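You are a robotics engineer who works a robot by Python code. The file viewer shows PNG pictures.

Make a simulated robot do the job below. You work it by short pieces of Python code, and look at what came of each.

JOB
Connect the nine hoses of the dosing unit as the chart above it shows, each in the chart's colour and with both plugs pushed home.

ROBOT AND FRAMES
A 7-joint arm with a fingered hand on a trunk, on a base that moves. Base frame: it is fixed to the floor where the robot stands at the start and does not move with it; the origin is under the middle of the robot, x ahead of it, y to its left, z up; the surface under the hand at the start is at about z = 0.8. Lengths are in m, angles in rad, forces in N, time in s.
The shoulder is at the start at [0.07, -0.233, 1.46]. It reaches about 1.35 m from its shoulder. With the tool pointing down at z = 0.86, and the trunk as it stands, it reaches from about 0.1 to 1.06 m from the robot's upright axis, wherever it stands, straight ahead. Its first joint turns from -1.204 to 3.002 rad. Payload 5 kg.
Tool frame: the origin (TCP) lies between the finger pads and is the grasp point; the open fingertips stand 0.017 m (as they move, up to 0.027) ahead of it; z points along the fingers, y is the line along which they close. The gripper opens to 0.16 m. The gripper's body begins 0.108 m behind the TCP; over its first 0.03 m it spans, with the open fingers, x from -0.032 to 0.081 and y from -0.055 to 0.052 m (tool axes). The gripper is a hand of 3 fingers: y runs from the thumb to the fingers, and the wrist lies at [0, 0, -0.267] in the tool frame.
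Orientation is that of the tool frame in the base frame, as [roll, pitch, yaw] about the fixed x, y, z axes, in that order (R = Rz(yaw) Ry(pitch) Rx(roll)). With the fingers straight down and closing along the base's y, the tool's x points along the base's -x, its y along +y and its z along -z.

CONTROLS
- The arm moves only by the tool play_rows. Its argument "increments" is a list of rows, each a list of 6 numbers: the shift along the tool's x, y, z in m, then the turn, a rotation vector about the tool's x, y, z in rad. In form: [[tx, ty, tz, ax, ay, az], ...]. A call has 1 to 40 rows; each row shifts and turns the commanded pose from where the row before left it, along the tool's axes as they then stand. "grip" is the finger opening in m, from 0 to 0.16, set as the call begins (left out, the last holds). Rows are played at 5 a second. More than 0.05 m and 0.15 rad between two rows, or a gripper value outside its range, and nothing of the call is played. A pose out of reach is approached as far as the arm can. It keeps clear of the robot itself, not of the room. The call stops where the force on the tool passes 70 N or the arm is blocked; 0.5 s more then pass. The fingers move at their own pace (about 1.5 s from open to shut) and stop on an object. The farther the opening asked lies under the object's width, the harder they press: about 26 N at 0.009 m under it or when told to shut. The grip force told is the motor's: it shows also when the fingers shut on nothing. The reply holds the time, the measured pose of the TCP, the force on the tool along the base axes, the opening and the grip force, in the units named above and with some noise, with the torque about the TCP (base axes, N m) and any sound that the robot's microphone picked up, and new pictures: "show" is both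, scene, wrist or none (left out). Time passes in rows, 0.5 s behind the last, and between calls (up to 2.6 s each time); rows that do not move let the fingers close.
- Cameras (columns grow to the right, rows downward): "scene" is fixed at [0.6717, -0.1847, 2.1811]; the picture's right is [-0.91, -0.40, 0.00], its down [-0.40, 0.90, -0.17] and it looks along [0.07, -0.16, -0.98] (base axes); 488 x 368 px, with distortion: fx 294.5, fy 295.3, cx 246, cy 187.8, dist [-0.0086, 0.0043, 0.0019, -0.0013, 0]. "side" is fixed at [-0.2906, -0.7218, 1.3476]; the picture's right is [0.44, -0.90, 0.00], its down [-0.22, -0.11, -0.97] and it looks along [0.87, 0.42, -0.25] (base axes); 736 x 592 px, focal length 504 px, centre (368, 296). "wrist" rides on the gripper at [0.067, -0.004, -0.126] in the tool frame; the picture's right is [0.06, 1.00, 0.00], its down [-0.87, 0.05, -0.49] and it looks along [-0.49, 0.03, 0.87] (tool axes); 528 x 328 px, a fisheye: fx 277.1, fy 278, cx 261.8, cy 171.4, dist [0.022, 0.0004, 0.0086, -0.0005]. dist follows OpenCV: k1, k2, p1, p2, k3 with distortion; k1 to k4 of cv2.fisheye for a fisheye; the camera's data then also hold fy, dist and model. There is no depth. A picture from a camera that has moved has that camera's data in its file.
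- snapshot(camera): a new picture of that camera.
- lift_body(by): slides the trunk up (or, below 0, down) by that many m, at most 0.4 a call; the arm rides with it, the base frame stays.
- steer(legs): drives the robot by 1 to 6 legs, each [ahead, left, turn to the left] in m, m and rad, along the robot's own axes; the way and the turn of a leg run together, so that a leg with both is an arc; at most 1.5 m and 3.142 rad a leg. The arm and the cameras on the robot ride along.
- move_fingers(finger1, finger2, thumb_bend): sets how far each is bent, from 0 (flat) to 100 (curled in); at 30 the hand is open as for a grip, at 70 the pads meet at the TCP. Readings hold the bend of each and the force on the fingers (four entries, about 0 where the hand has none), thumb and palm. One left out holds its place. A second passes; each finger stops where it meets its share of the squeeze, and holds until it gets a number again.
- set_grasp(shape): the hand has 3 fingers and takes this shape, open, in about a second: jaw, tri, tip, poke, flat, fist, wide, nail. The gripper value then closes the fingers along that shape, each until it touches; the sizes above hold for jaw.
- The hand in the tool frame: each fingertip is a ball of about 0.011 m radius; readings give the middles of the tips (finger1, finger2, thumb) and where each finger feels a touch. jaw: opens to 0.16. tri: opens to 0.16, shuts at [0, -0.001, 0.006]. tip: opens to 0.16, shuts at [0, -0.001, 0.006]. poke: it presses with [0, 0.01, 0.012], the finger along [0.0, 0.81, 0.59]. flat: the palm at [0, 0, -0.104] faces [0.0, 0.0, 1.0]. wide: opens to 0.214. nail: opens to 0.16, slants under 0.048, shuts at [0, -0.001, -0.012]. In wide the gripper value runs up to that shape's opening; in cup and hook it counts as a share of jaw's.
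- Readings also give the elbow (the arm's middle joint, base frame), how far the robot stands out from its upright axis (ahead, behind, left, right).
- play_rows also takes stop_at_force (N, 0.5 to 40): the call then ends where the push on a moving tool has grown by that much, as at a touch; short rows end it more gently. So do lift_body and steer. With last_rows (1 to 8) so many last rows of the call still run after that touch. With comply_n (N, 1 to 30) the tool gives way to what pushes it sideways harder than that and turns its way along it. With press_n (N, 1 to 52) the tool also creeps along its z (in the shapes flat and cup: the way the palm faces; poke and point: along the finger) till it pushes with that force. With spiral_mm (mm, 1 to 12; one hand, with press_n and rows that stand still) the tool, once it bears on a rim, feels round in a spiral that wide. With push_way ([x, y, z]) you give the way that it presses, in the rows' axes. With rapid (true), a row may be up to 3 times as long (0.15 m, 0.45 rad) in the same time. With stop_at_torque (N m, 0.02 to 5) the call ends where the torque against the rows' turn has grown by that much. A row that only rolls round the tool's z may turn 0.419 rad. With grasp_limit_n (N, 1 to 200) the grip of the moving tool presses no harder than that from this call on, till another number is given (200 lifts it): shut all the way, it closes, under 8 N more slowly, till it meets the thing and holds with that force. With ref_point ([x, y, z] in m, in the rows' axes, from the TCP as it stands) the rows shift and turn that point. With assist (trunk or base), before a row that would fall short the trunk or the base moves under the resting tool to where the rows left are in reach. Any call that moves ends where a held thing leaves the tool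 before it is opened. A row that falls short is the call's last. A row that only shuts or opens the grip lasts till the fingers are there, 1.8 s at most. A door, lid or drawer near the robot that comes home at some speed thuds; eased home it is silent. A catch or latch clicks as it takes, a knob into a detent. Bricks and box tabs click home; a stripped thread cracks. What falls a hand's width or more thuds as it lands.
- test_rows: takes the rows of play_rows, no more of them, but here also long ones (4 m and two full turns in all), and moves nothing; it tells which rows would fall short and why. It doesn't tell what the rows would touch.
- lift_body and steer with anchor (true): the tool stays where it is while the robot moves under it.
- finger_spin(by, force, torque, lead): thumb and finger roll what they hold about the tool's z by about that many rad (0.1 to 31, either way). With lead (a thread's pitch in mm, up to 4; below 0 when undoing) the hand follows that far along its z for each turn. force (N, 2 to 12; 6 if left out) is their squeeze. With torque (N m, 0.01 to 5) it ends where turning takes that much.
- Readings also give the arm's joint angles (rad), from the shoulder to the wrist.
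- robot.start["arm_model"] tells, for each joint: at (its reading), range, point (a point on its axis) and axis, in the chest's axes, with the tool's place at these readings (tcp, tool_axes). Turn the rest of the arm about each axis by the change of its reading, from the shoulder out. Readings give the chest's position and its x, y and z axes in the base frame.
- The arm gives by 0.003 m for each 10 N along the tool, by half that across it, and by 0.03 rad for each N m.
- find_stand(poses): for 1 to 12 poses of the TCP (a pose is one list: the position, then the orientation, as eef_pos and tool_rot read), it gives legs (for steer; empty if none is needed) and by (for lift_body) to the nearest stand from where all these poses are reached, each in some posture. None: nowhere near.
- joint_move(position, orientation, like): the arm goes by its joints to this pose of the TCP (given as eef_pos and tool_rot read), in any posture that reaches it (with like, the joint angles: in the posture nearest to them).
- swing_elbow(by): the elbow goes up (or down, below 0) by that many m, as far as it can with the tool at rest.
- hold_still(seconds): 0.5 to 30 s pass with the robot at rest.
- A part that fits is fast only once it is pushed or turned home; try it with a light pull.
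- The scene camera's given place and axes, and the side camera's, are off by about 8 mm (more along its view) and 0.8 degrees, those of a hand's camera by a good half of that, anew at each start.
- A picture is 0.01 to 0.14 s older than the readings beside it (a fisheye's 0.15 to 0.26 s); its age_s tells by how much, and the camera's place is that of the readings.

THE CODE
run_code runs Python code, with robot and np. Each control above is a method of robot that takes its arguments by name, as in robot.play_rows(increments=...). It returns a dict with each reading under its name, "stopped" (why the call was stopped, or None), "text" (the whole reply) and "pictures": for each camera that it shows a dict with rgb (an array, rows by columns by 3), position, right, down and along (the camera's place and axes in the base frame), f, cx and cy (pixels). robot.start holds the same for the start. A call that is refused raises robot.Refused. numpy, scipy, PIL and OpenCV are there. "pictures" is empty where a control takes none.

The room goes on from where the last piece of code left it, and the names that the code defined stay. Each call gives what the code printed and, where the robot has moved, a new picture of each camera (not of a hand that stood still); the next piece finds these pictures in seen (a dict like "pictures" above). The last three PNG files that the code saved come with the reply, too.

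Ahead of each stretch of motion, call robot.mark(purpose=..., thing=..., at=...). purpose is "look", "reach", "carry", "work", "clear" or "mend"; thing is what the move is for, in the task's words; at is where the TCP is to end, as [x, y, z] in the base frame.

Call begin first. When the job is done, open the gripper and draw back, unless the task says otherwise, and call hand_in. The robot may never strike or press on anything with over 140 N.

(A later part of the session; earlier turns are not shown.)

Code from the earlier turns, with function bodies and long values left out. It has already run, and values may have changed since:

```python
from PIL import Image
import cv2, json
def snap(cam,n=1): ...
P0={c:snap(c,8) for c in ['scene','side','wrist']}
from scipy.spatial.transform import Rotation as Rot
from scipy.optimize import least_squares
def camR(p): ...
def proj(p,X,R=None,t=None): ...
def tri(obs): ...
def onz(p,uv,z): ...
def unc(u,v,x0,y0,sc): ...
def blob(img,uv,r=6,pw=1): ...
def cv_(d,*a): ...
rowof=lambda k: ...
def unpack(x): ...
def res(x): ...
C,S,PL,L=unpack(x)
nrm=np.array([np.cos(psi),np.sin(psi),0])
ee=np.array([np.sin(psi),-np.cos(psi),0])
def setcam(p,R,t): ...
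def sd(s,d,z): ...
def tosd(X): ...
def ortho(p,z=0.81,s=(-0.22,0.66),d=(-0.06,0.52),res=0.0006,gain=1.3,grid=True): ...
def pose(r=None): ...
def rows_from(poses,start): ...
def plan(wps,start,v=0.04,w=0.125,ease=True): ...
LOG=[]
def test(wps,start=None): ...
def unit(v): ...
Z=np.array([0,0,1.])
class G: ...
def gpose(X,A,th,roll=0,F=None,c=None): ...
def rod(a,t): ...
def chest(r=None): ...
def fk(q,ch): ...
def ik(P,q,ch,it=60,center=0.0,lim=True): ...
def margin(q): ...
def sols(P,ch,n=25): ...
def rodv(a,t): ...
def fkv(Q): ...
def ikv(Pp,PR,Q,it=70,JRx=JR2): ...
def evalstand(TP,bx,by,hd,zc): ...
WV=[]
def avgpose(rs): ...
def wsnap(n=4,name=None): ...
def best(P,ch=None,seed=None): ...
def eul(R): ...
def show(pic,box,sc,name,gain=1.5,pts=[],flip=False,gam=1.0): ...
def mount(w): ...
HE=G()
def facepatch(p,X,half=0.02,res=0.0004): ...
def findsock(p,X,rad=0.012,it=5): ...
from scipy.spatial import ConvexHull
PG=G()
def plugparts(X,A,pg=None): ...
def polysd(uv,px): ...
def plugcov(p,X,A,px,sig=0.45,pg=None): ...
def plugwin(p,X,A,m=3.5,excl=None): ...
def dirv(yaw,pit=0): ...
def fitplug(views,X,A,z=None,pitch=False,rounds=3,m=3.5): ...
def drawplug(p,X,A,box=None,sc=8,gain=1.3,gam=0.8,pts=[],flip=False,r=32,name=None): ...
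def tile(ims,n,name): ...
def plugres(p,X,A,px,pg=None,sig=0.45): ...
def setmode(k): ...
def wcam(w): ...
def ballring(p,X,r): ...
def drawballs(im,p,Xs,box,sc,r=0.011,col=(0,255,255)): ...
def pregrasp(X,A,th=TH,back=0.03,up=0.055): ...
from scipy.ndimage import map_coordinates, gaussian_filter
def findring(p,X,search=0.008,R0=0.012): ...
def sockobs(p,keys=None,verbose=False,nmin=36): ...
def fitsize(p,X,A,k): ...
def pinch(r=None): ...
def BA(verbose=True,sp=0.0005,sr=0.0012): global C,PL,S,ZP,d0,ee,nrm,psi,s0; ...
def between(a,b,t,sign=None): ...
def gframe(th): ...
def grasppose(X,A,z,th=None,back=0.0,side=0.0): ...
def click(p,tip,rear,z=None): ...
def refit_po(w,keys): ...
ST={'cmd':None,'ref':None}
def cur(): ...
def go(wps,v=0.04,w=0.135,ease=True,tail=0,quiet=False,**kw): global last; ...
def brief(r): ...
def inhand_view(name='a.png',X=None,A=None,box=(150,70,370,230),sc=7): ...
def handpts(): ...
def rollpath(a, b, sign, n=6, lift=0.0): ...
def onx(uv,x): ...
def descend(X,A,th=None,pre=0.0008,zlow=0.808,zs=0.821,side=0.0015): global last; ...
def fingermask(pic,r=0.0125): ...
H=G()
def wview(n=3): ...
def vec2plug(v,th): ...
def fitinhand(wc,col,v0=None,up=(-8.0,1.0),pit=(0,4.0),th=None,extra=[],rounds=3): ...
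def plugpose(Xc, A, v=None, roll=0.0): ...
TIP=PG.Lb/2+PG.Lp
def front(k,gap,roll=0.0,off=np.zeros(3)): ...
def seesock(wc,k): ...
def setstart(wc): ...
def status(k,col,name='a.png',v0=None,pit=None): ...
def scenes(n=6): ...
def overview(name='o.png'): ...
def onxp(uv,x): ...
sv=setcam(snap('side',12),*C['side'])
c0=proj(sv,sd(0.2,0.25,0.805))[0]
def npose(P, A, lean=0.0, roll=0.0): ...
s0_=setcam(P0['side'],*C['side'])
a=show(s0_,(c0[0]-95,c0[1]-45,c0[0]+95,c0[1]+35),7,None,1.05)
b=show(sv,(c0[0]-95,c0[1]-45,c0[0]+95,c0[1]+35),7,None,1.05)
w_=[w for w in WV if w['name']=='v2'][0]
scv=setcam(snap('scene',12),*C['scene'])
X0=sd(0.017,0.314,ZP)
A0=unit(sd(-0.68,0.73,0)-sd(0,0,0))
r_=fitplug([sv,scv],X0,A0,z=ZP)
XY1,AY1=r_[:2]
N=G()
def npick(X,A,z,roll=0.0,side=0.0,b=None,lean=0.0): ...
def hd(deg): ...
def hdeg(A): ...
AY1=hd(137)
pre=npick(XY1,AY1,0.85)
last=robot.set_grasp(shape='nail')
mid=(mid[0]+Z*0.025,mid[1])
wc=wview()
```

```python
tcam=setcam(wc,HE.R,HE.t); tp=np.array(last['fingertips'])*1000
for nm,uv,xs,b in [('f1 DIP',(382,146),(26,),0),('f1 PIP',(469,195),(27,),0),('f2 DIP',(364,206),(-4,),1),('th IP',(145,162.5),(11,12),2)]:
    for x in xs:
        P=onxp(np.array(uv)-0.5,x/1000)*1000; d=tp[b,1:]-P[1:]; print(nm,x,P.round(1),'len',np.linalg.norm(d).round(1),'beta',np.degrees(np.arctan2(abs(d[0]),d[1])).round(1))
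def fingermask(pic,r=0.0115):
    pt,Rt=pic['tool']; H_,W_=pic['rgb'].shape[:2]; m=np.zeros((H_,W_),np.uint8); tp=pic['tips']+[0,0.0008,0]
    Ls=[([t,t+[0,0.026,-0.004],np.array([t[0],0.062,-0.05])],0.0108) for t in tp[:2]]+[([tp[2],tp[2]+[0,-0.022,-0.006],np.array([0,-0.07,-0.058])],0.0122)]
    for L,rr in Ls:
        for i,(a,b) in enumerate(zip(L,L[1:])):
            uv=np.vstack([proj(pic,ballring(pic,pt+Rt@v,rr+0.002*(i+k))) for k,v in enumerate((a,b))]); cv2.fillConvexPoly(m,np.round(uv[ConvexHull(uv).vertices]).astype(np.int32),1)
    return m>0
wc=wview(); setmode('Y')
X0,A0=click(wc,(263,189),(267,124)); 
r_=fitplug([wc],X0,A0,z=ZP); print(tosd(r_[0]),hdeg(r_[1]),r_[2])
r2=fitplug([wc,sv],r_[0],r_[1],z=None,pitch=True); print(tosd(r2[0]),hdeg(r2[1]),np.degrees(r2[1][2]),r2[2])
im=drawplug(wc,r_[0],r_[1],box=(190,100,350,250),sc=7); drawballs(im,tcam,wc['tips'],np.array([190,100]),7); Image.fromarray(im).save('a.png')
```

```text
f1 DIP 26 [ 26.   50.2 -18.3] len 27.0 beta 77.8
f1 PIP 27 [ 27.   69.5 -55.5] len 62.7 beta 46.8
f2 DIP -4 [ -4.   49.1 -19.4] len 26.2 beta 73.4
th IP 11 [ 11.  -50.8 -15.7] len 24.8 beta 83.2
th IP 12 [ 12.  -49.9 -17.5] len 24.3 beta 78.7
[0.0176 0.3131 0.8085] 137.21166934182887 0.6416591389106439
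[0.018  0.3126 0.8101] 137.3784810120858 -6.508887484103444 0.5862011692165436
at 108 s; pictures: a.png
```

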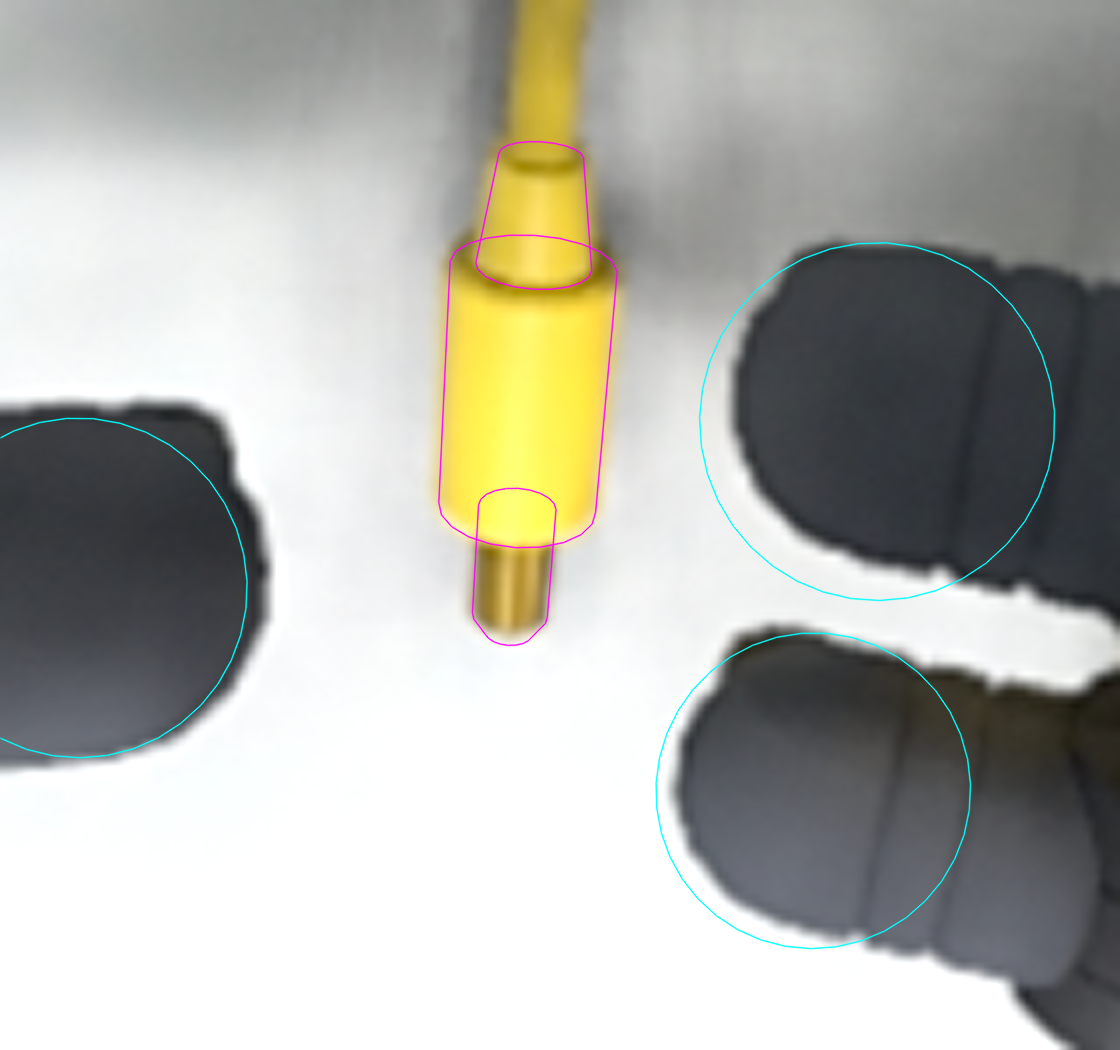

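```python
def rb(r=None,tag=''):
    r=last if r is None else r
    F=np.array(r.get('mean force',r['wrist_force'])); p,R=pose(r)
    print(tag,'t',r['time'],'tcp',tosd(p),'F(s,in,z)',np.round([F@ee,F@nrm,F[2]],1),'ff',[r['finger forces'][i] for i in(0,1,4)],'open',r['opening'],'tips',(np.array(r['fingertips'])*1000).round(1).tolist())
    for l in r['text'].split('\n'):
        if l.split(':')[0] not in ('time','eef_pos','tool_rot','wrist_force','moment','opening','finger_force','shape','bend','finger forces','fingertips','joint angles','elbow','trunk travel left (down, up)','robot x, y, heading','stands out','chest position','chest axes','mean force',"joints allow a turn about the tool's z of"): print('  >',l[:220])
brief=rb
def play(rows,**kw):
    global last
    last=robot.play_rows(increments=[[float(v) for v in r] for r in rows],**kw); LOG.append(last); ST['cmd']=None; rb(); return last
Z6=[0.]*6
XY1,AY1=r2[0],r2[1]
setstart(wc)
go([npick(XY1,AY1,0.822),npick(XY1,AY1,0.8055)],v=0.014)
play([Z6]*2,press_n=3)
play([Z6],grip=0.0,grasp_limit_n=5,press_n=3)
wc=wview(); show(wc,(170,70,370,250),6,'a.png',1.3,gam=0.7);
```

```text
t 109.0 tcp [0.0284 0.3023 0.8037] F(s,in,z) [-0.7 -0.3  0.1] ff [0.0, 0.1, 0.0] open 0.027 tips [[14.6, 23.8, -12.6], [-14.6, 24.0, -11.9], [0.3, -25.0, -12.7]]
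 t 109.6 tcp [0.027  0.3023 0.8028] F(s,in,z) [ 0.4  0.5 -0. ] ff [0.0, 0.0, 0.1] open 0.027 tips [[14.6, 23.8, -12.6], [-14.6, 24.0, -11.9], [0.3, -25.0, -12.7]]
 t 111.6 tcp [0.0252 0.3024 0.8013] F(s,in,z) [-0.8  0.4  2.8] ff [1.7, 2.0, 6.3] open 0.0056 tips [[14.8, 7.9, -12.3], [-15.1, 12.6, -11.6], [-0.2, -19.1, -12.6]]
  > touch: [[0.0113, -0.0005, -0.0079], [-0.0154, 0.0051, -0.0084], [0.0004, -0.0097, -0.0087]]
at 112 s; pictures: scene, wrist, side, a.png
```

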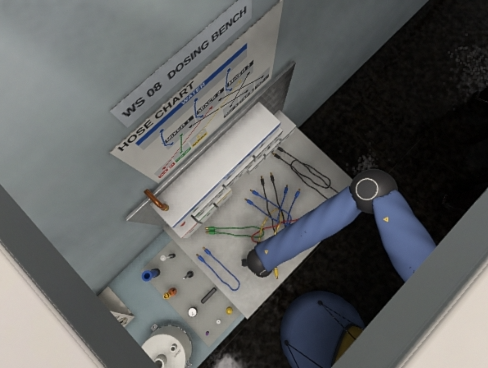

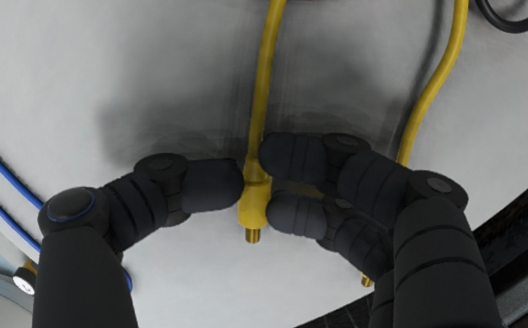

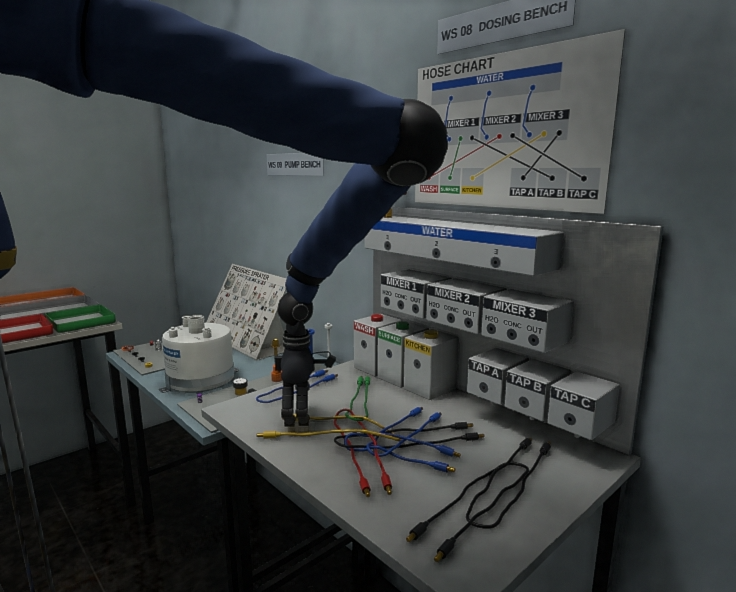

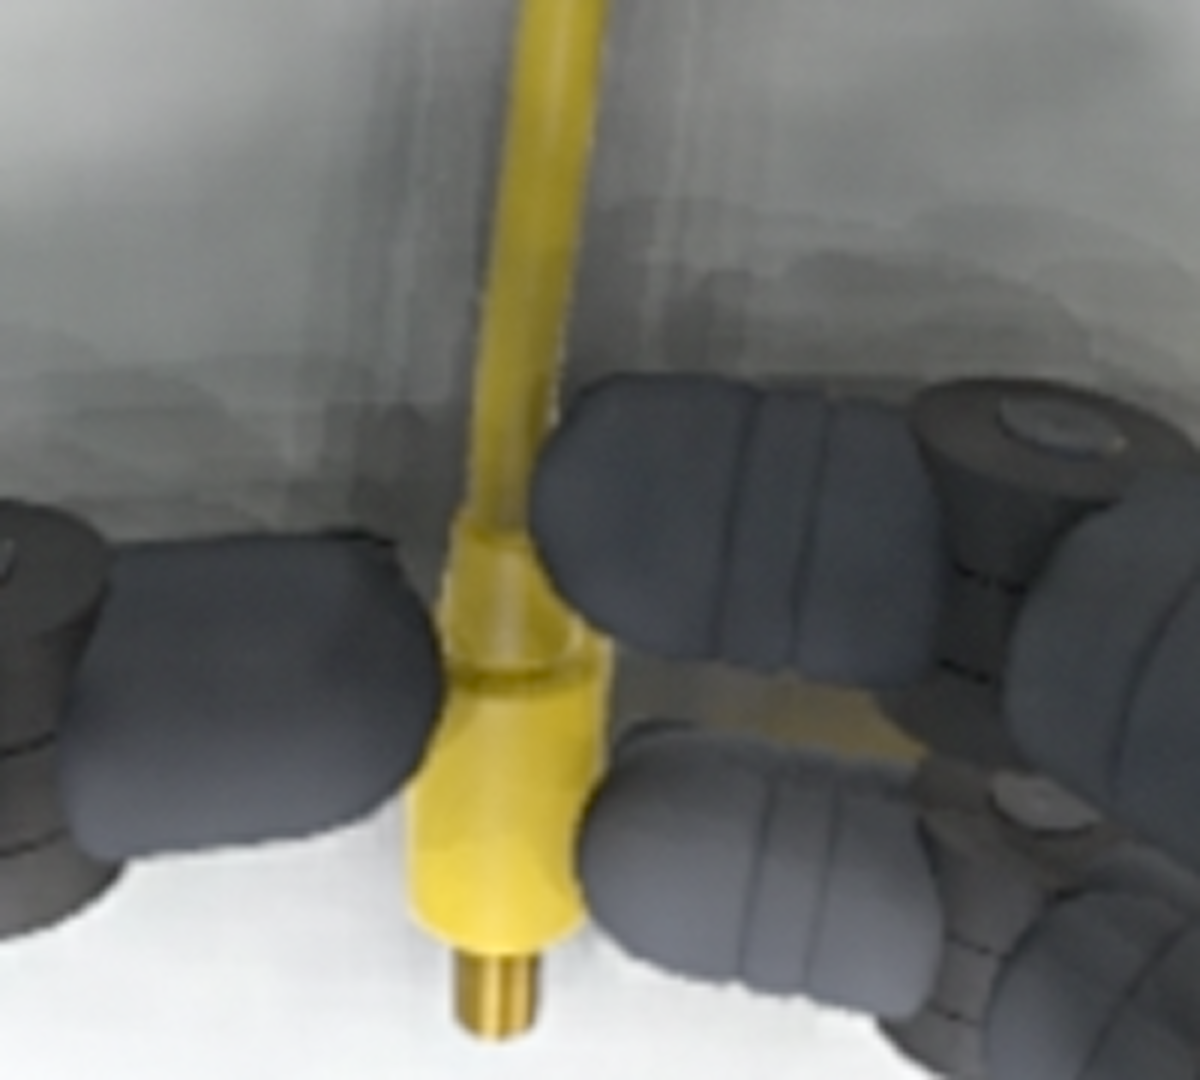

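```python
H.w0=wc
robot.mark(purpose='carry',thing='first plug of the yellow hose to the KITCHEN socket',at=[float(v) for v in S['KIT']-nrm*0.035])
play([[0,0,-0.004,0,0,0],[0,0,-0.008,0,0,0],[0,0,-0.008,0,0,0],[0,0,-0.008,0,0,0]]+[Z6]*2)
wc=wview(); show(wc,(170,70,370,250),6,'a.png',1.3,gam=0.7);
```

```text
t 112.9 tcp [0.0267 0.303  0.8282] F(s,in,z) [ 0.2 -0.2 -0.4] ff [1.8, 1.8, 4.2] open 0.0046 tips [[15.2, 8.0, -10.6], [-15.1, 12.6, -11.6], [-0.5, -18.3, -13.3]]
  > touch: [[0.0093, 0.0012, -0.0032], [-0.0181, 0.0059, -0.0022], [-0.0026, -0.0091, -0.003]]
at 113 s; pictures: scene, wrist, side, a.png
```

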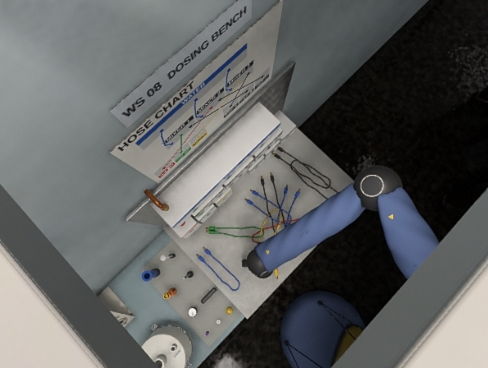

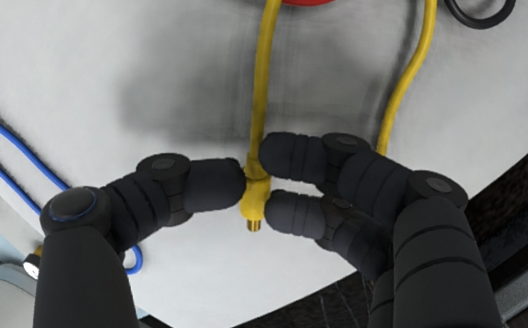

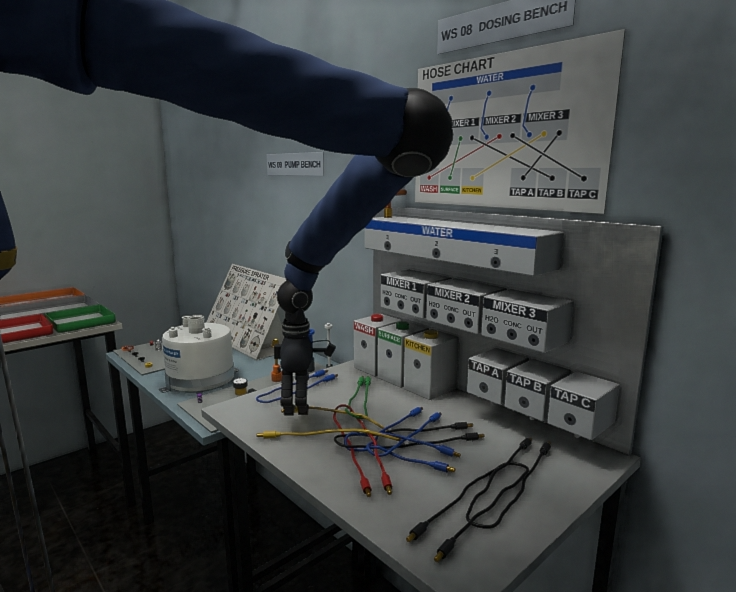

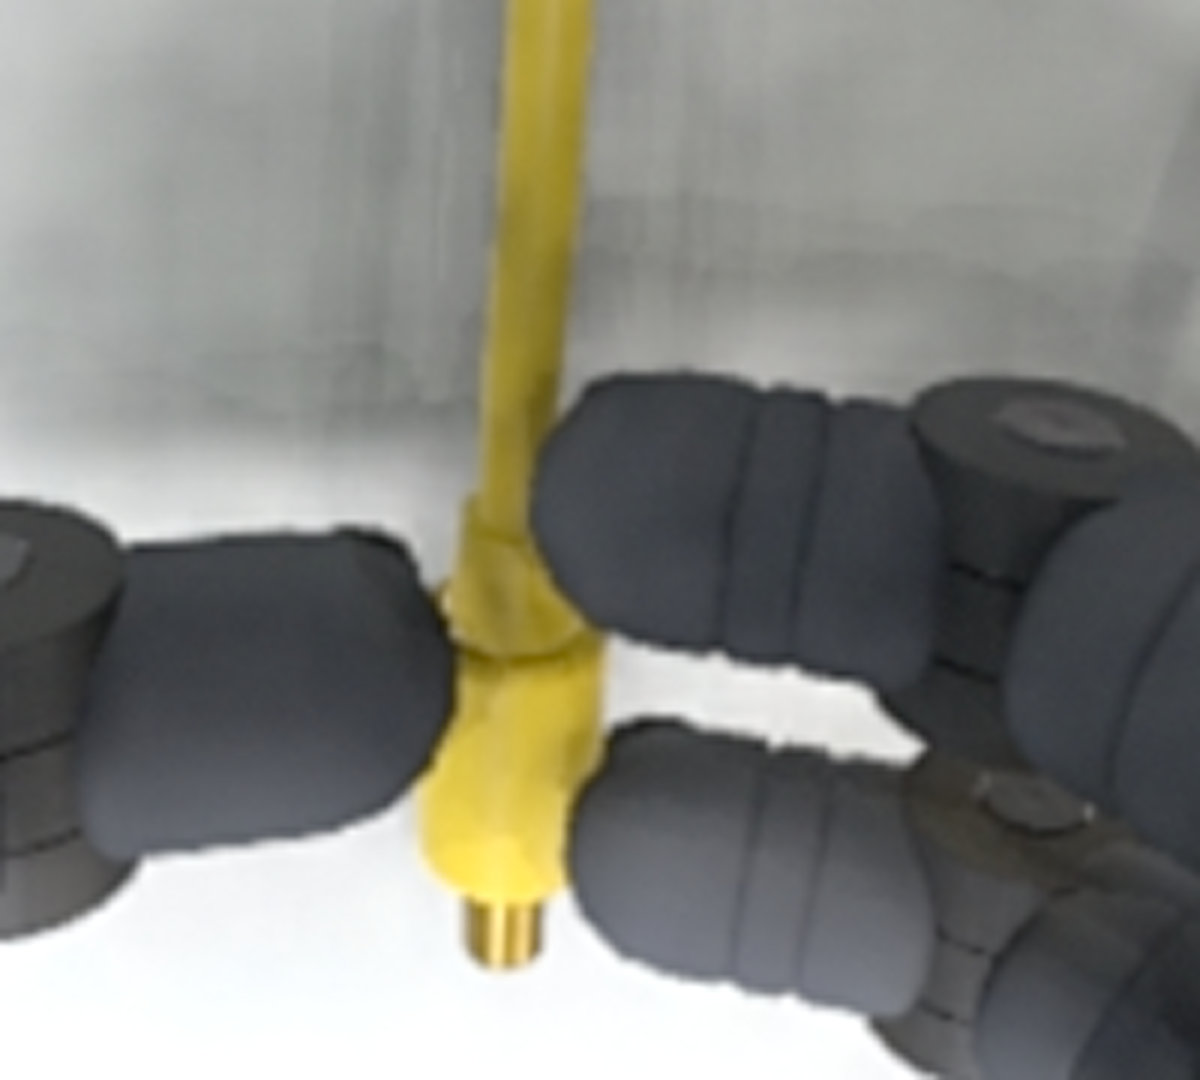

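```python
def v2tool(v):
    yw,pt=np.radians(v[3:]); return np.array([-v[0],v[1],v[2]])/1000,np.array([-np.cos(yw)*np.cos(pt),np.sin(yw)*np.cos(pt),-np.sin(pt)])
def v2world(wc,v):
    pt,Rt=wc['tool']; x_,a_=v2tool(v); return pt+Rt@x_,Rt@a_
def fitv(wc,col,v0,prior=None,extra=[],rounds=3):
    setmode(col); v=np.array(v0,float); prior=prior or {}
    for it in range(rounds):
        PX=[(p,plugwin(p,*v2world(wc,v),m=(6 if it==0 else 3.5) if p is wc else 2.5,excl=p.get('excl'))) for p in [wc]+extra]
        def f(y):
            u=v+y; return np.concatenate([plugres(p,*v2world(wc,u),px,sig=1.3 if (it==0 and p is wc) else 0.45) for p,px in PX]+[np.repeat([(u[i]-m)/s for i,(m,s) in prior.items()],16)*0.5])
        so=least_squares(f,np.zeros(5),loss='soft_l1',max_nfev=20,jac=lambda y:np.array([(f(y+0.04*e)-f(y-0.04*e))/0.08 for e in np.eye(5)]).T); v=v+so.x
    return v,np.sqrt(np.mean(so.fun**2))
v0,e=fitv(H.w0,'Y',[12,-2,-7,0,0]); print(v0.round(1),e)
v1,e=fitv(wc,'Y',[12,-2,-3,0,-8]); print(v1.round(1),e)
sv=setcam(snap('side',8),*C['side'])
bx=(215,130,305,255)
tile([drawplug(H.w0,*v2world(H.w0,v0),box=bx,sc=7,gam=0.7),drawplug(wc,*v2world(wc,v1),box=bx,sc=7,gam=0.7)],2,'a.png')
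drawplug(sv,*v2world(wc,v1),r=22,sc=20,gam=0.6,name='b.png');
```

```text
[14.4 -1.7 -4.4 -0.1  1.4] 0.796004547263764
[22.8 -1.  11.2 -0.4 -7.2] 0.8606839819568476
at 113 s; pictures: a.png, b.png
```

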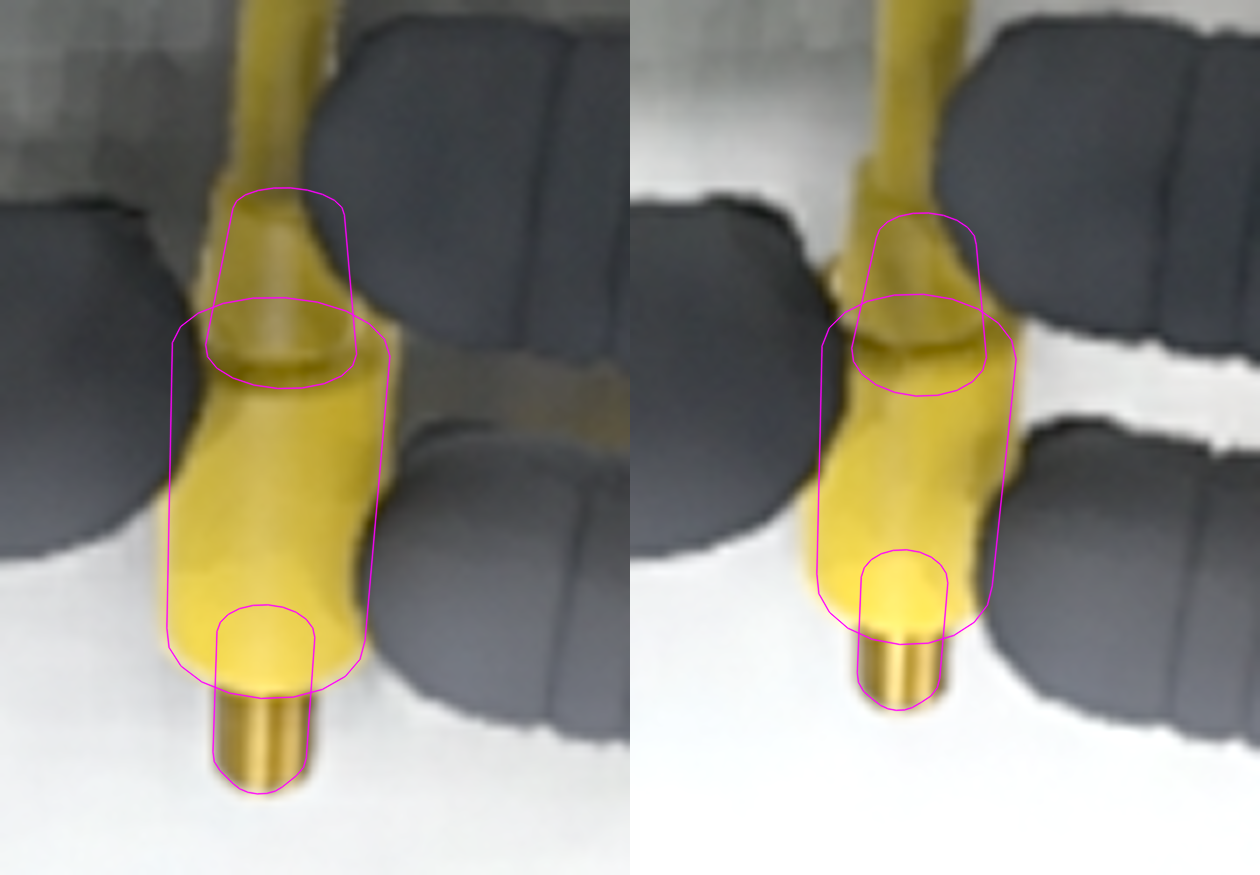

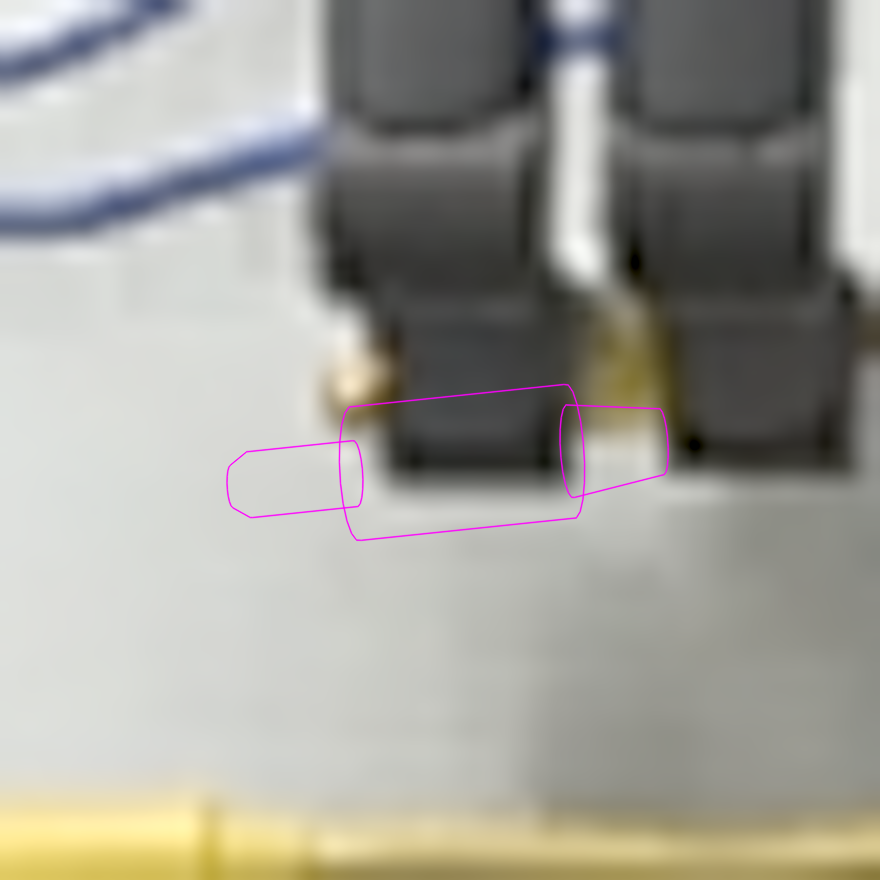

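```python
def plugedges(cam,X,A):
    # model edge points (3-D), their 3-D tangents, kind; camera behind or beside the plug
    A=unit(A); h=PG.Lb/2; cv=cam-X; V=unit(cv-(cv@A)*A); U=np.cross(A,V); dist=cv@V; E=[]
    def line(t0,r0,t1,r1,n,kind):
        for sg in (-1,1):
            for u in np.linspace(0,1,n):
                r=r0+(r1-r0)*u; ph=np.arcsin(r/dist); dv=sg*U*np.cos(ph)+V*np.sin(ph)
                E.append((X+A*(t0+(t1-t0)*u)+dv*r,unit(A*(t1-t0)+dv*(r1-r0)),kind))
    def arc(t,r,a0,a1,n,kind):
        for a in np.radians(np.linspace(a0,a1,n)): E.append((X+A*t+r*(V*np.cos(a)+U*np.sin(a)),-V*np.sin(a)+U*np.cos(a),kind))
    line(-h+0.001,PG.rb,h-0.0015,PG.rb,16,0)
    arc(h,PG.rb,-70,-38,5,1); arc(h,PG.rb,38,70,5,1); arc(h,PG.rb,-18,18,5,2)
    arc(-h,PG.rb,-45,45,11,3)
    line(h+0.0065,PG.rp,h+PG.Lp-0.003,PG.rp,5,4)
    arc(h+PG.Lp-PG.tc,PG.rp,-55,55,9,5)
    line(-h-0.004,PG.rr[0]-0.004/PG.Lr*(PG.rr[0]-PG.rr[1]),-h-PG.Lr+0.001,PG.rr[1]+0.00014,5,6)
    arc(-h-PG.Lr,PG.rr[1],-40,40,5,7)
    return np.array([e[0] for e in E]),np.array([e[1] for e in E]),np.array([e[2] for e in E])
PG.tc=0.0008
def edgeobs(p,X,A,reach=3.0,kinds=None,minc=5):
    P,T,K=plugedges(p['position'],X,A); uv=proj(p,P); t=proj(p,P+T*1e-4)-uv; t/=np.linalg.norm(t,axis=1,keepdims=True); n=np.c_[-t[:,1],t[:,0]]
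    o=np.arange(-reach-1,reach+1.01,0.125); pts=uv[:,None]+n[:,None]*o[None,:,None]
    pr=np.stack([np.mean([map_coordinates(p['rgb'][...,c],[(pts+t[:,None]*k)[...,1],(pts+t[:,None]*k)[...,0]],order=3,mode='nearest') for k in(-0.5,0.5)],0) for c in range(3)],-1)
    gm=np.linalg.norm(pr[:,8:]-pr[:,:-8],axis=2)/np.sqrt(3); oo=o[4:-4]; out=[]
    ex=p.get('excl')
    for i in range(len(P)):
        if kinds is not None and K[i] not in kinds: continue
        w=gm[i]*np.exp(-0.5*(oo/(reach*0.9))**2); j=w.argmax()
        while 0<j<len(oo)-1 and max(gm[i,j-1],gm[i,j+1])>gm[i,j]: j+=1 if gm[i,j+1]>gm[i,j-1] else -1
        if j in(0,len(oo)-1) or gm[i,j]<minc: continue
        q=uv[i]+n[i]*oo[j]
        if ex is not None and (ex[int(round(q[1])),int(round(q[0]))] or ex[int(round(uv[i,1])),int(round(uv[i,0]))]): continue
        out.append((i,q,n[i],gm[i,j],K[i]))
    return out
EW={0:1,1:1,2:0.7,3:0.7,4:1,5:1,6:0.6,7:0.4}
def fitedges(p,W,v0,prior=None,reaches=(4,2.5,1.6),kinds=None,free=None):
    v=np.array(v0,float); prior=prior or {}; free=list(range(len(v))) if free is None else free
    for rc in reaches:
        ob=edgeobs(p,*W(v),rc,kinds); I=[o[0] for o in ob]; Q=np.array([o[1] for o in ob]); Nn=np.array([o[2] for o in ob]); w=np.array([EW[o[4]]*min(1,o[3]/15) for o in ob])
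        def f(y):
            u=v.copy(); u[free]+=y; r=((proj(p,plugedges(p['position'],*W(u))[0][I])-Q)*Nn).sum(1)*w/0.3
            return np.r_[r,np.repeat([(u[i]-m)/s for i,(m,s) in prior.items()],25)*0.4]
        so=least_squares(f,np.zeros(len(free)),loss='soft_l1' if rc>2 else 'cauchy',diff_step=None,jac=lambda y:np.array([(f(y+0.02*e)-f(y-0.02*e))/0.04 for e in np.eye(len(y))]).T); v[free]+=so.x
    r=so.fun[:len(ob)]*0.3/w
    return v,ob,r
def drawedges(p,X,A,ob,box=(215,130,305,255),sc=7,gain=1.3,gam=0.7,pts=[]):
    im=show(p,box,sc,None,gain,pts,gam=gam).copy(); b=np.array(box[:2])
    for q in proj(p,plugedges(p['position'],X,A)[0]): cv2.circle(im,tuple(np.round((q-b+.5)*sc-.5).astype(int)),1,(255,0,255),-1)
    for o in ob: cv2.circle(im,tuple(np.round((o[1]-b+.5)*sc-.5).astype(int)),2,(0,255,255),1)
    return im
ims=[]
for w_,v_ in((H.w0,[12,-2,-7,0,0]),(wc,[12,-2,-3,0,-10])):
    v,ob,r=fitedges(w_,lambda v:v2world(w_,v),v_); K=np.array([o[4] for o in ob]); print(v.round(1),len(ob),np.median(np.abs(r)).round(2),{k:(int((K==k).sum()),r[K==k].mean().round(2)) for k in set(K)},tosd(v2world(w_,v)[0]))
    ims.append(drawedges(w_,*v2world(w_,v),ob))
tile(ims,2,'a.png'); drawplug(sv,*v2world(wc,v),r=22,sc=20,gam=0.6,name='b.png');
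```

```text
[10.6 -1.5 -8.3  0.4 -0.1] 59 0.17 {np.int64(0): (11, np.float64(-0.0)), np.int64(1): (8, np.float64(-0.63)), np.int64(2): (5, np.float64(0.06)), np.int64(3): (9, np.float64(0.06)), np.int64(4): (10, np.float64(-0.25)), np.int64(5): (9, np.float64(0.04)), np.int64(6): (5, np.float64(2.14)), np.int64(7): (2, np.float64(-0.48))} [0.0173 0.3088 0.8104]
[10.3 -1.4 -3.   0.9 -8.6] 52 0.18 {np.int64(0): (10, np.float64(0.24)), np.int64(1): (5, np.float64(-0.44)), np.int64(2): (5, np.float64(-0.03)), np.int64(3): (7, np.float64(0.16)), np.int64(4): (9, np.float64(-0.16)), np.int64(5): (9, np.float64(0.06)), np.int64(6): (5, np.float64(0.28)), np.int64(7): (2, np.float64(-0.44))} [0.0165 0.3094 0.8313]
at 113 s; pictures: a.png, b.png
```

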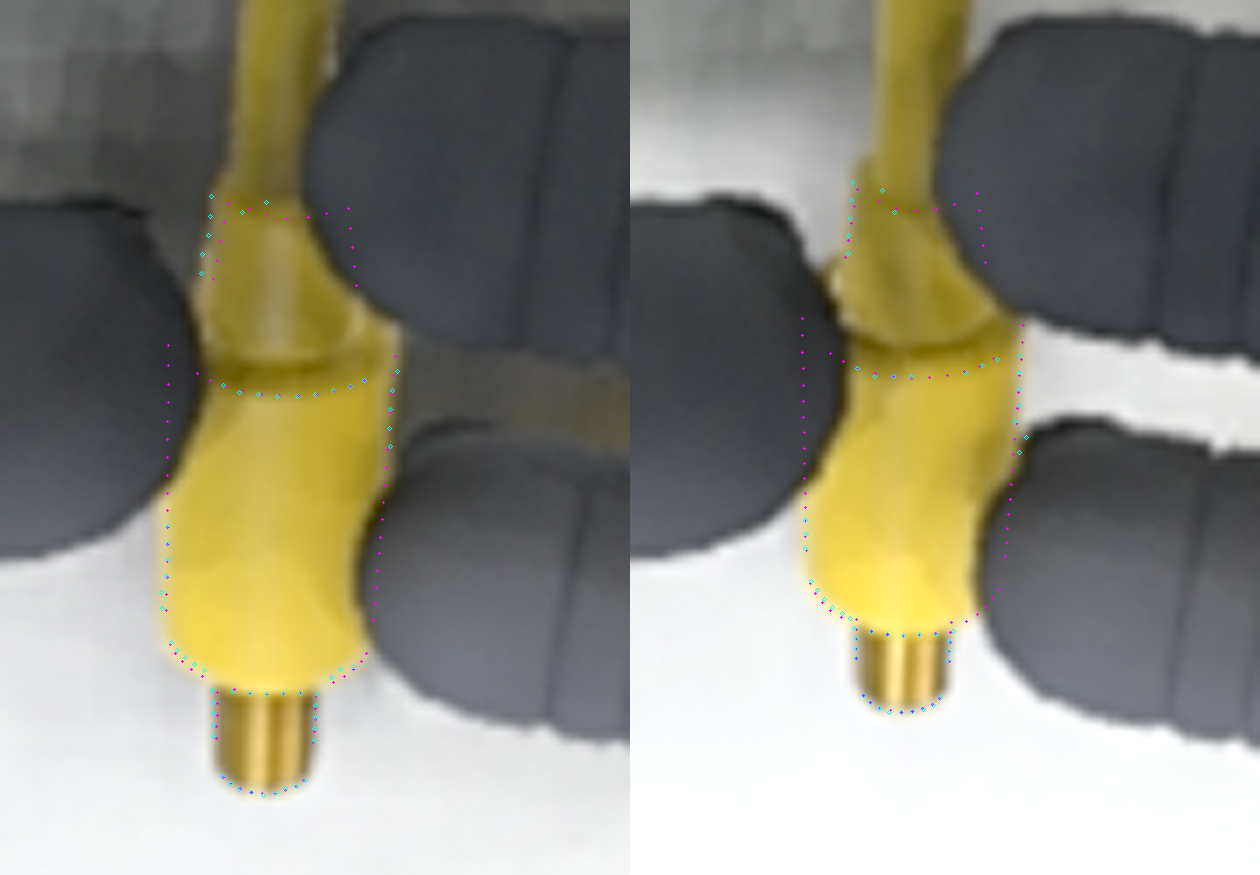

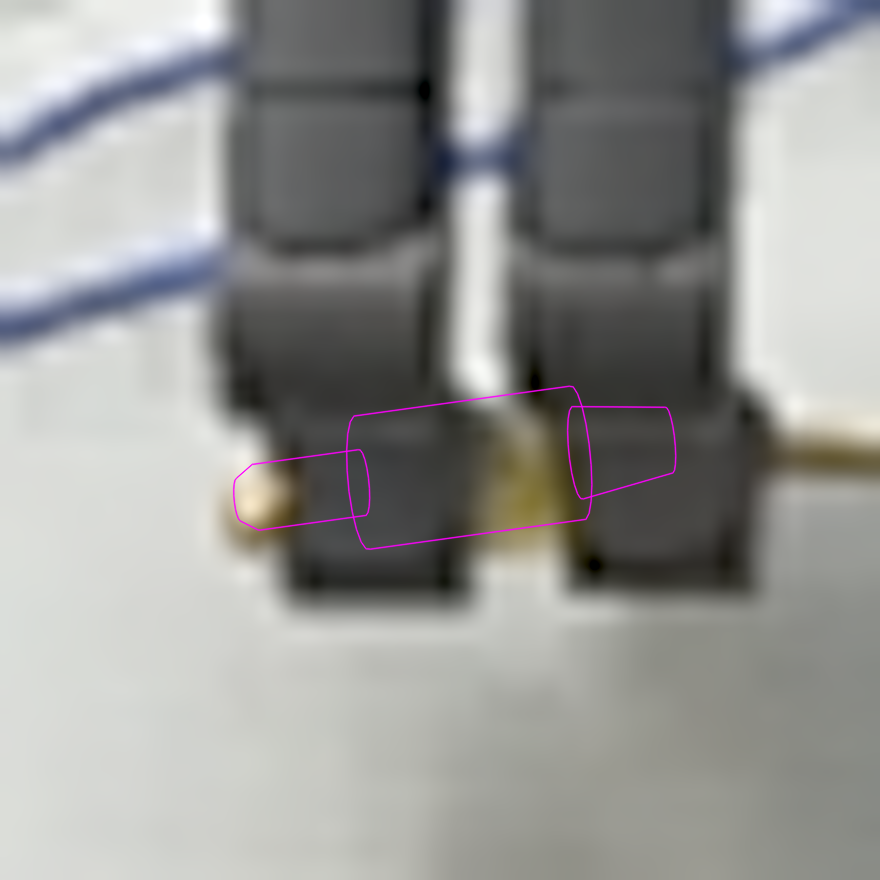

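```python
H.v=v.copy()
play([Z6]*5,grip=0.0,grasp_limit_n=13)
wc=wview(); v,ob,r=fitedges(wc,lambda v:v2world(wc,v),H.v); print(v.round(1),len(ob),np.median(np.abs(r)).round(2))
Image.fromarray(drawedges(wc,*v2world(wc,v),ob)).save('a.png')
```

```text
t 114.0 tcp [0.0269 0.3031 0.8281] F(s,in,z) [ 0.3  0.4 -0.3] ff [4.5, 5.0, 10.0] open 0.0022 tips [[15.2, 8.0, -10.6], [-14.8, 12.0, -11.4], [-0.4, -18.0, -12.1]]
  > touch: [[0.0084, 0.0009, -0.0023], [-0.0161, 0.0046, -0.0007], [-0.0049, -0.0106, -0.0022]]
[ 9.9 -1.4 -2.6  0.9 -9.4] 50 0.14
at 114 s; pictures: scene, wrist, side, a.png
```

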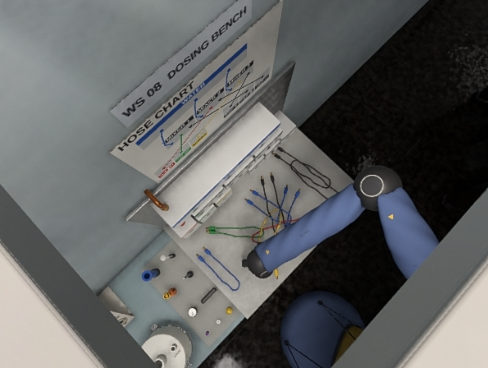

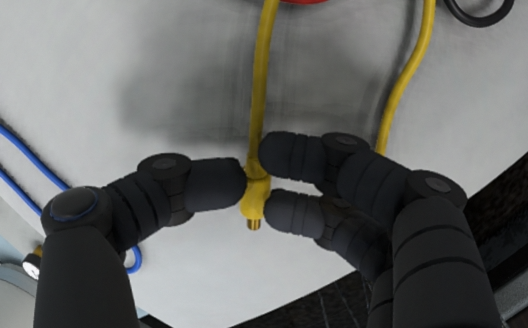

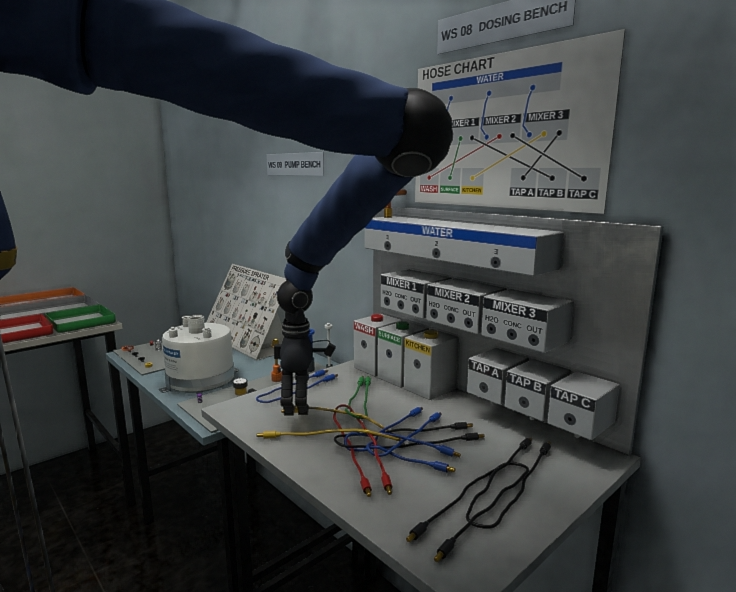

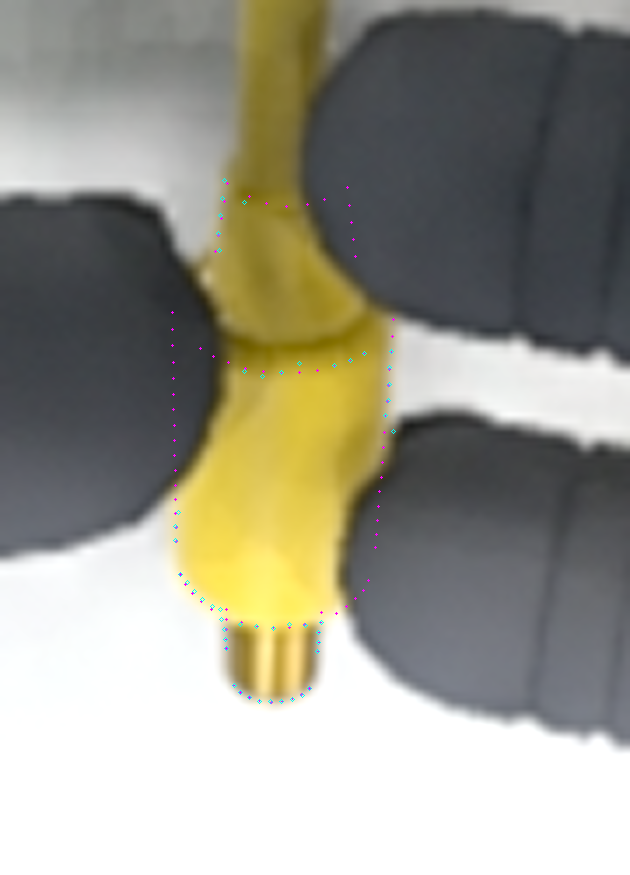

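```python
def corr(v,dl=0.8):
    # shift the fitted plug dl mm along the line of sight (edge bias)
    x_,a_=v2tool(v); d=unit(x_-HE.t)*dl; u=v.copy(); u[:3]+=[-d[0],d[1],d[2]]; return u
def tippose(T,A,v,roll=0.0):
    # tool pose that puts the held plug's tip at T, pointing along A; roll>0 tips the wrist to the right
    x_,a_=v2tool(v); l=unit(np.array([0,1.,0])-a_[1]*a_); F=np.array([a_,l,np.cross(a_,l)]).T
    A=unit(A); U=unit(np.cross(Z,A)); W=np.array([A,U,np.cross(A,U)]).T@Rot.from_rotvec([roll,0,0]).as_matrix(); R=W@F.T
    return (T-R@(x_+a_*TIP),R)
H.v=v.copy(); vv=corr(H.v)
tgt=tippose(S['KIT']-nrm*0.010-Z*0.0005,nrm,vv)
print(tosd(tgt[0]),np.degrees(np.arccos(-tgt[1][2,2])))
wps=[npose(sd(0.012,0.225,0.858),hd(98),0.03),npose(sd(0.04,0.135,0.88),hd(50),0.09),npose(sd(0.098,0.078,0.886),hd(8),0.15),tgt]
test(wps)
setstart(wc); go(wps,v=0.025,tail=3)
wc=wview(); v,ob,r=fitedges(wc,lambda v:v2world(wc,v),H.v); print(v.round(1),len(ob),np.median(np.abs(r)).round(2))
f=findring(wc,S['KIT']); print(f and ((tosd(f[0])-tosd(S['KIT']))*1000,f[1:]))
Xp,Ap=v2world(wc,corr(v)); print('tip-socket',(tosd(Xp+Ap*TIP)-tosd(S['KIT']))*1000,np.degrees([Ap@ee,Ap[2]]))
Image.fromarray(drawedges(wc,*v2world(wc,v),ob,box=(195,130,325,280),pts=[S['KIT']]+([f[0]] if f else []))).save('a.png')
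```

```text
[0.1088 0.0462 0.8807] 9.41877922273711
every row is in reach
fingertips at the last pose, as now bent (base frame): [[0.773, -0.272, 0.89], [0.802, -0.28, 0.894], [0.777, -0.302, 0.893]]
 t 119.2 tcp [0.1114 0.0464 0.8815] F(s,in,z) [-0.1 -0.2 -0.3] ff [6.4, 6.6, 13.4] open 0.0009 tips [[14.9, 8.4, -9.6], [-14.8, 12.0, -11.4], [-0.4, -18.0, -12.1]]
  > touch: [[0.0086, 0.0015, -0.0012], [-0.0169, 0.0052, -0.0003], [-0.0034, -0.0094, -0.0007]]
[ 8.8 -1.6 -3.   1.8 -7.4] 47 0.21
(array([-0.8105,  0.    , -0.5834]), (np.float64(11.991017777084542), 17, np.float64(0.055008375334685056)))
tip-socket [ 2.0063 10.1927  1.46  ] [-0.5965  2.027 ]
at 121 s; pictures: scene, wrist, side, a.png
```

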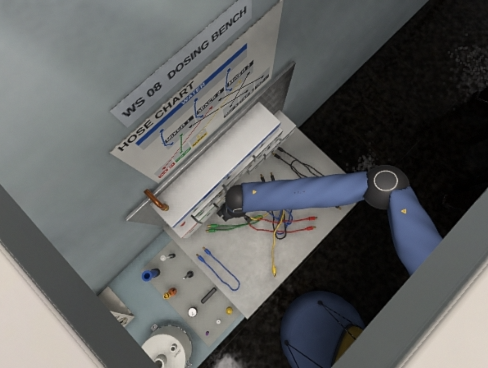

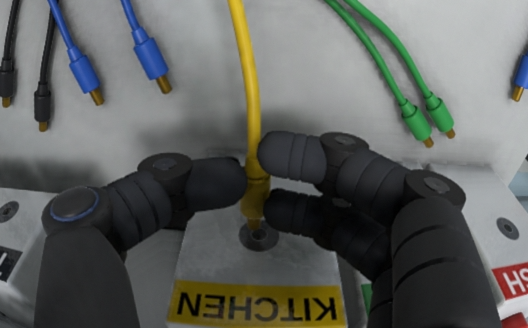

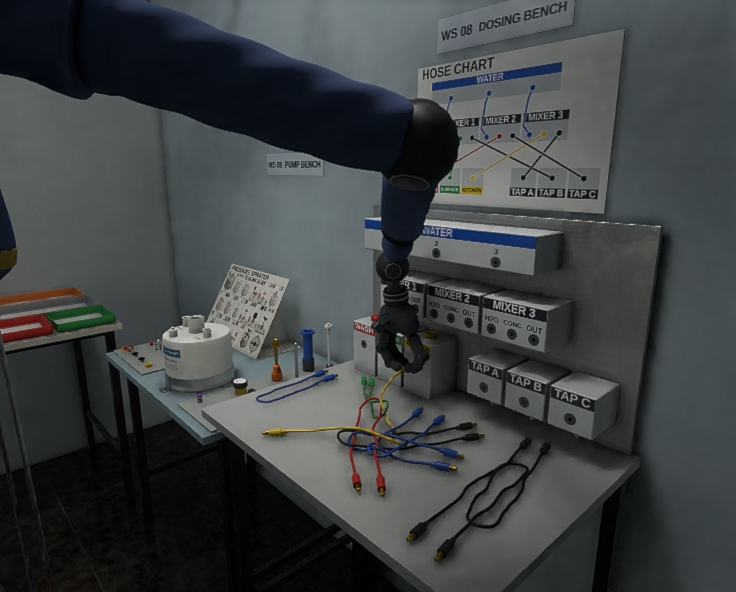

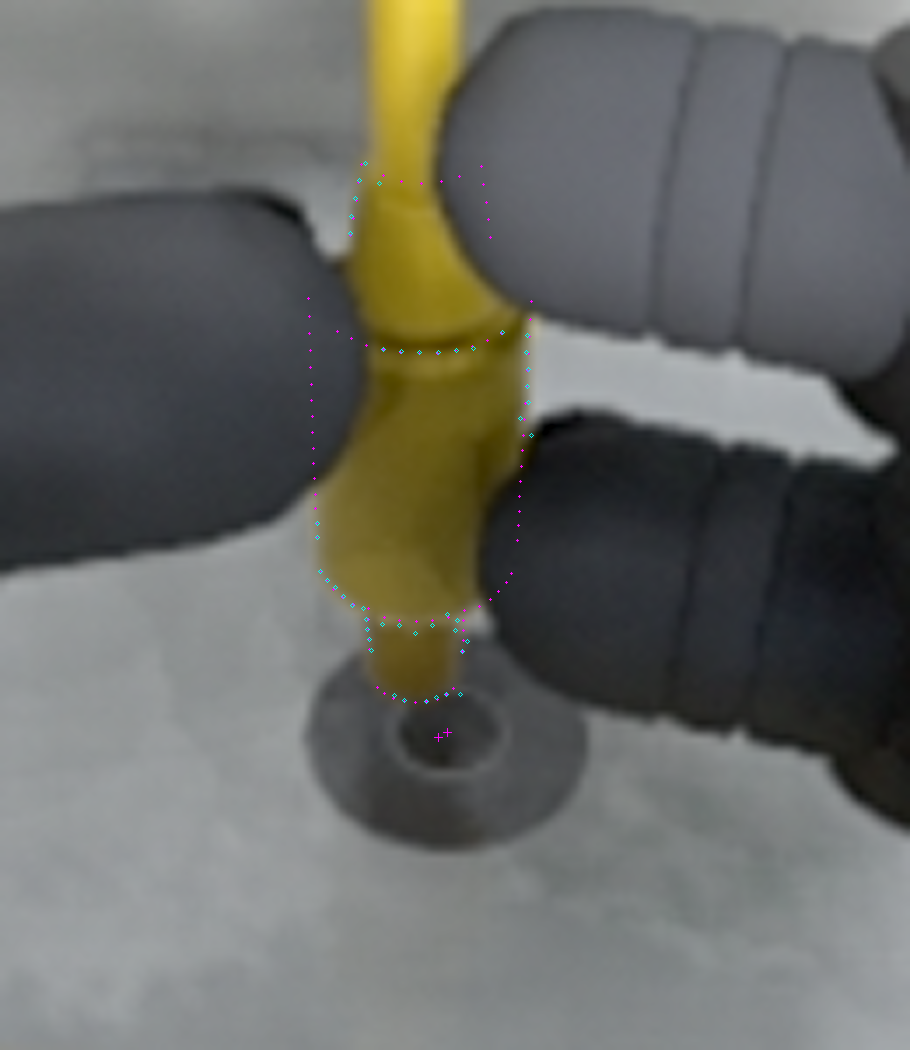

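```python
def look(k,v0=None,kinds=(0,1,2,4,5),free=(1,3),name='a.png',prior=None,quiet=False):
    wc=wview(); v0=H.v if v0 is None else v0
    v,ob,r=fitedges(wc,lambda v:v2world(wc,v),v0,kinds=kinds,free=list(free),prior=prior,reaches=(2.5,1.6))
    f=findring(wc,S[k],search=0.004); Xs=f[0] if f else S[k]; K=np.array([o[4] for o in ob])
    Xp,Ap=v2world(wc,corr(v)); 
    print('v',v.round(1),'res',{int(k_):round(float(r[K==k_].mean()),2) for k_ in set(K)},'ring',f and (((tosd(f[0])-tosd(S[k]))*1000).round(1),f[2]),'tip-ring',((tosd(Xp+Ap*TIP)-tosd(Xs))*1000).round(1),'dir',np.degrees([Ap@ee,Ap[2]]).round(1))
    if name: Image.fromarray(drawedges(wc,Xp,Ap,ob,box=(195,130,325,280),sc=6,gain=1.6,pts=[Xs])).save(name)
    return wc,v,Xs
H.Xs=f[0]
setstart(wc); go([tippose(H.Xs-nrm*0.002-Z*0.0005,nrm,corr(H.v))],v=0.004,tail=3)
wc,v,Xs=look('KIT')
```

```text
t 125.2 tcp [0.1078 0.0393 0.8803] F(s,in,z) [ 0.3 -3.7  0.2] ff [6.7, 6.6, 14.0] open 0.0008 tips [[14.9, 8.4, -9.6], [-14.8, 12.0, -11.4], [-0.4, -18.0, -12.1]]
  > touch: [[0.0091, -0.0002, -0.0009], [-0.0156, 0.0051, -0.0008], [-0.0024, -0.0104, -0.0004]]
v [ 9.9 -1.5 -2.6  1.7 -9.4] res {0: 0.1, 1: -0.1, 2: -0.2, 4: 0.37, 5: 0.18} ring (array([-2.6, -0. , -1.7]), 18) tip-ring [-0.1  4.1  0.2] dir [-1.  -0.1]
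at 125 s; pictures: scene, wrist, side, a.png
```

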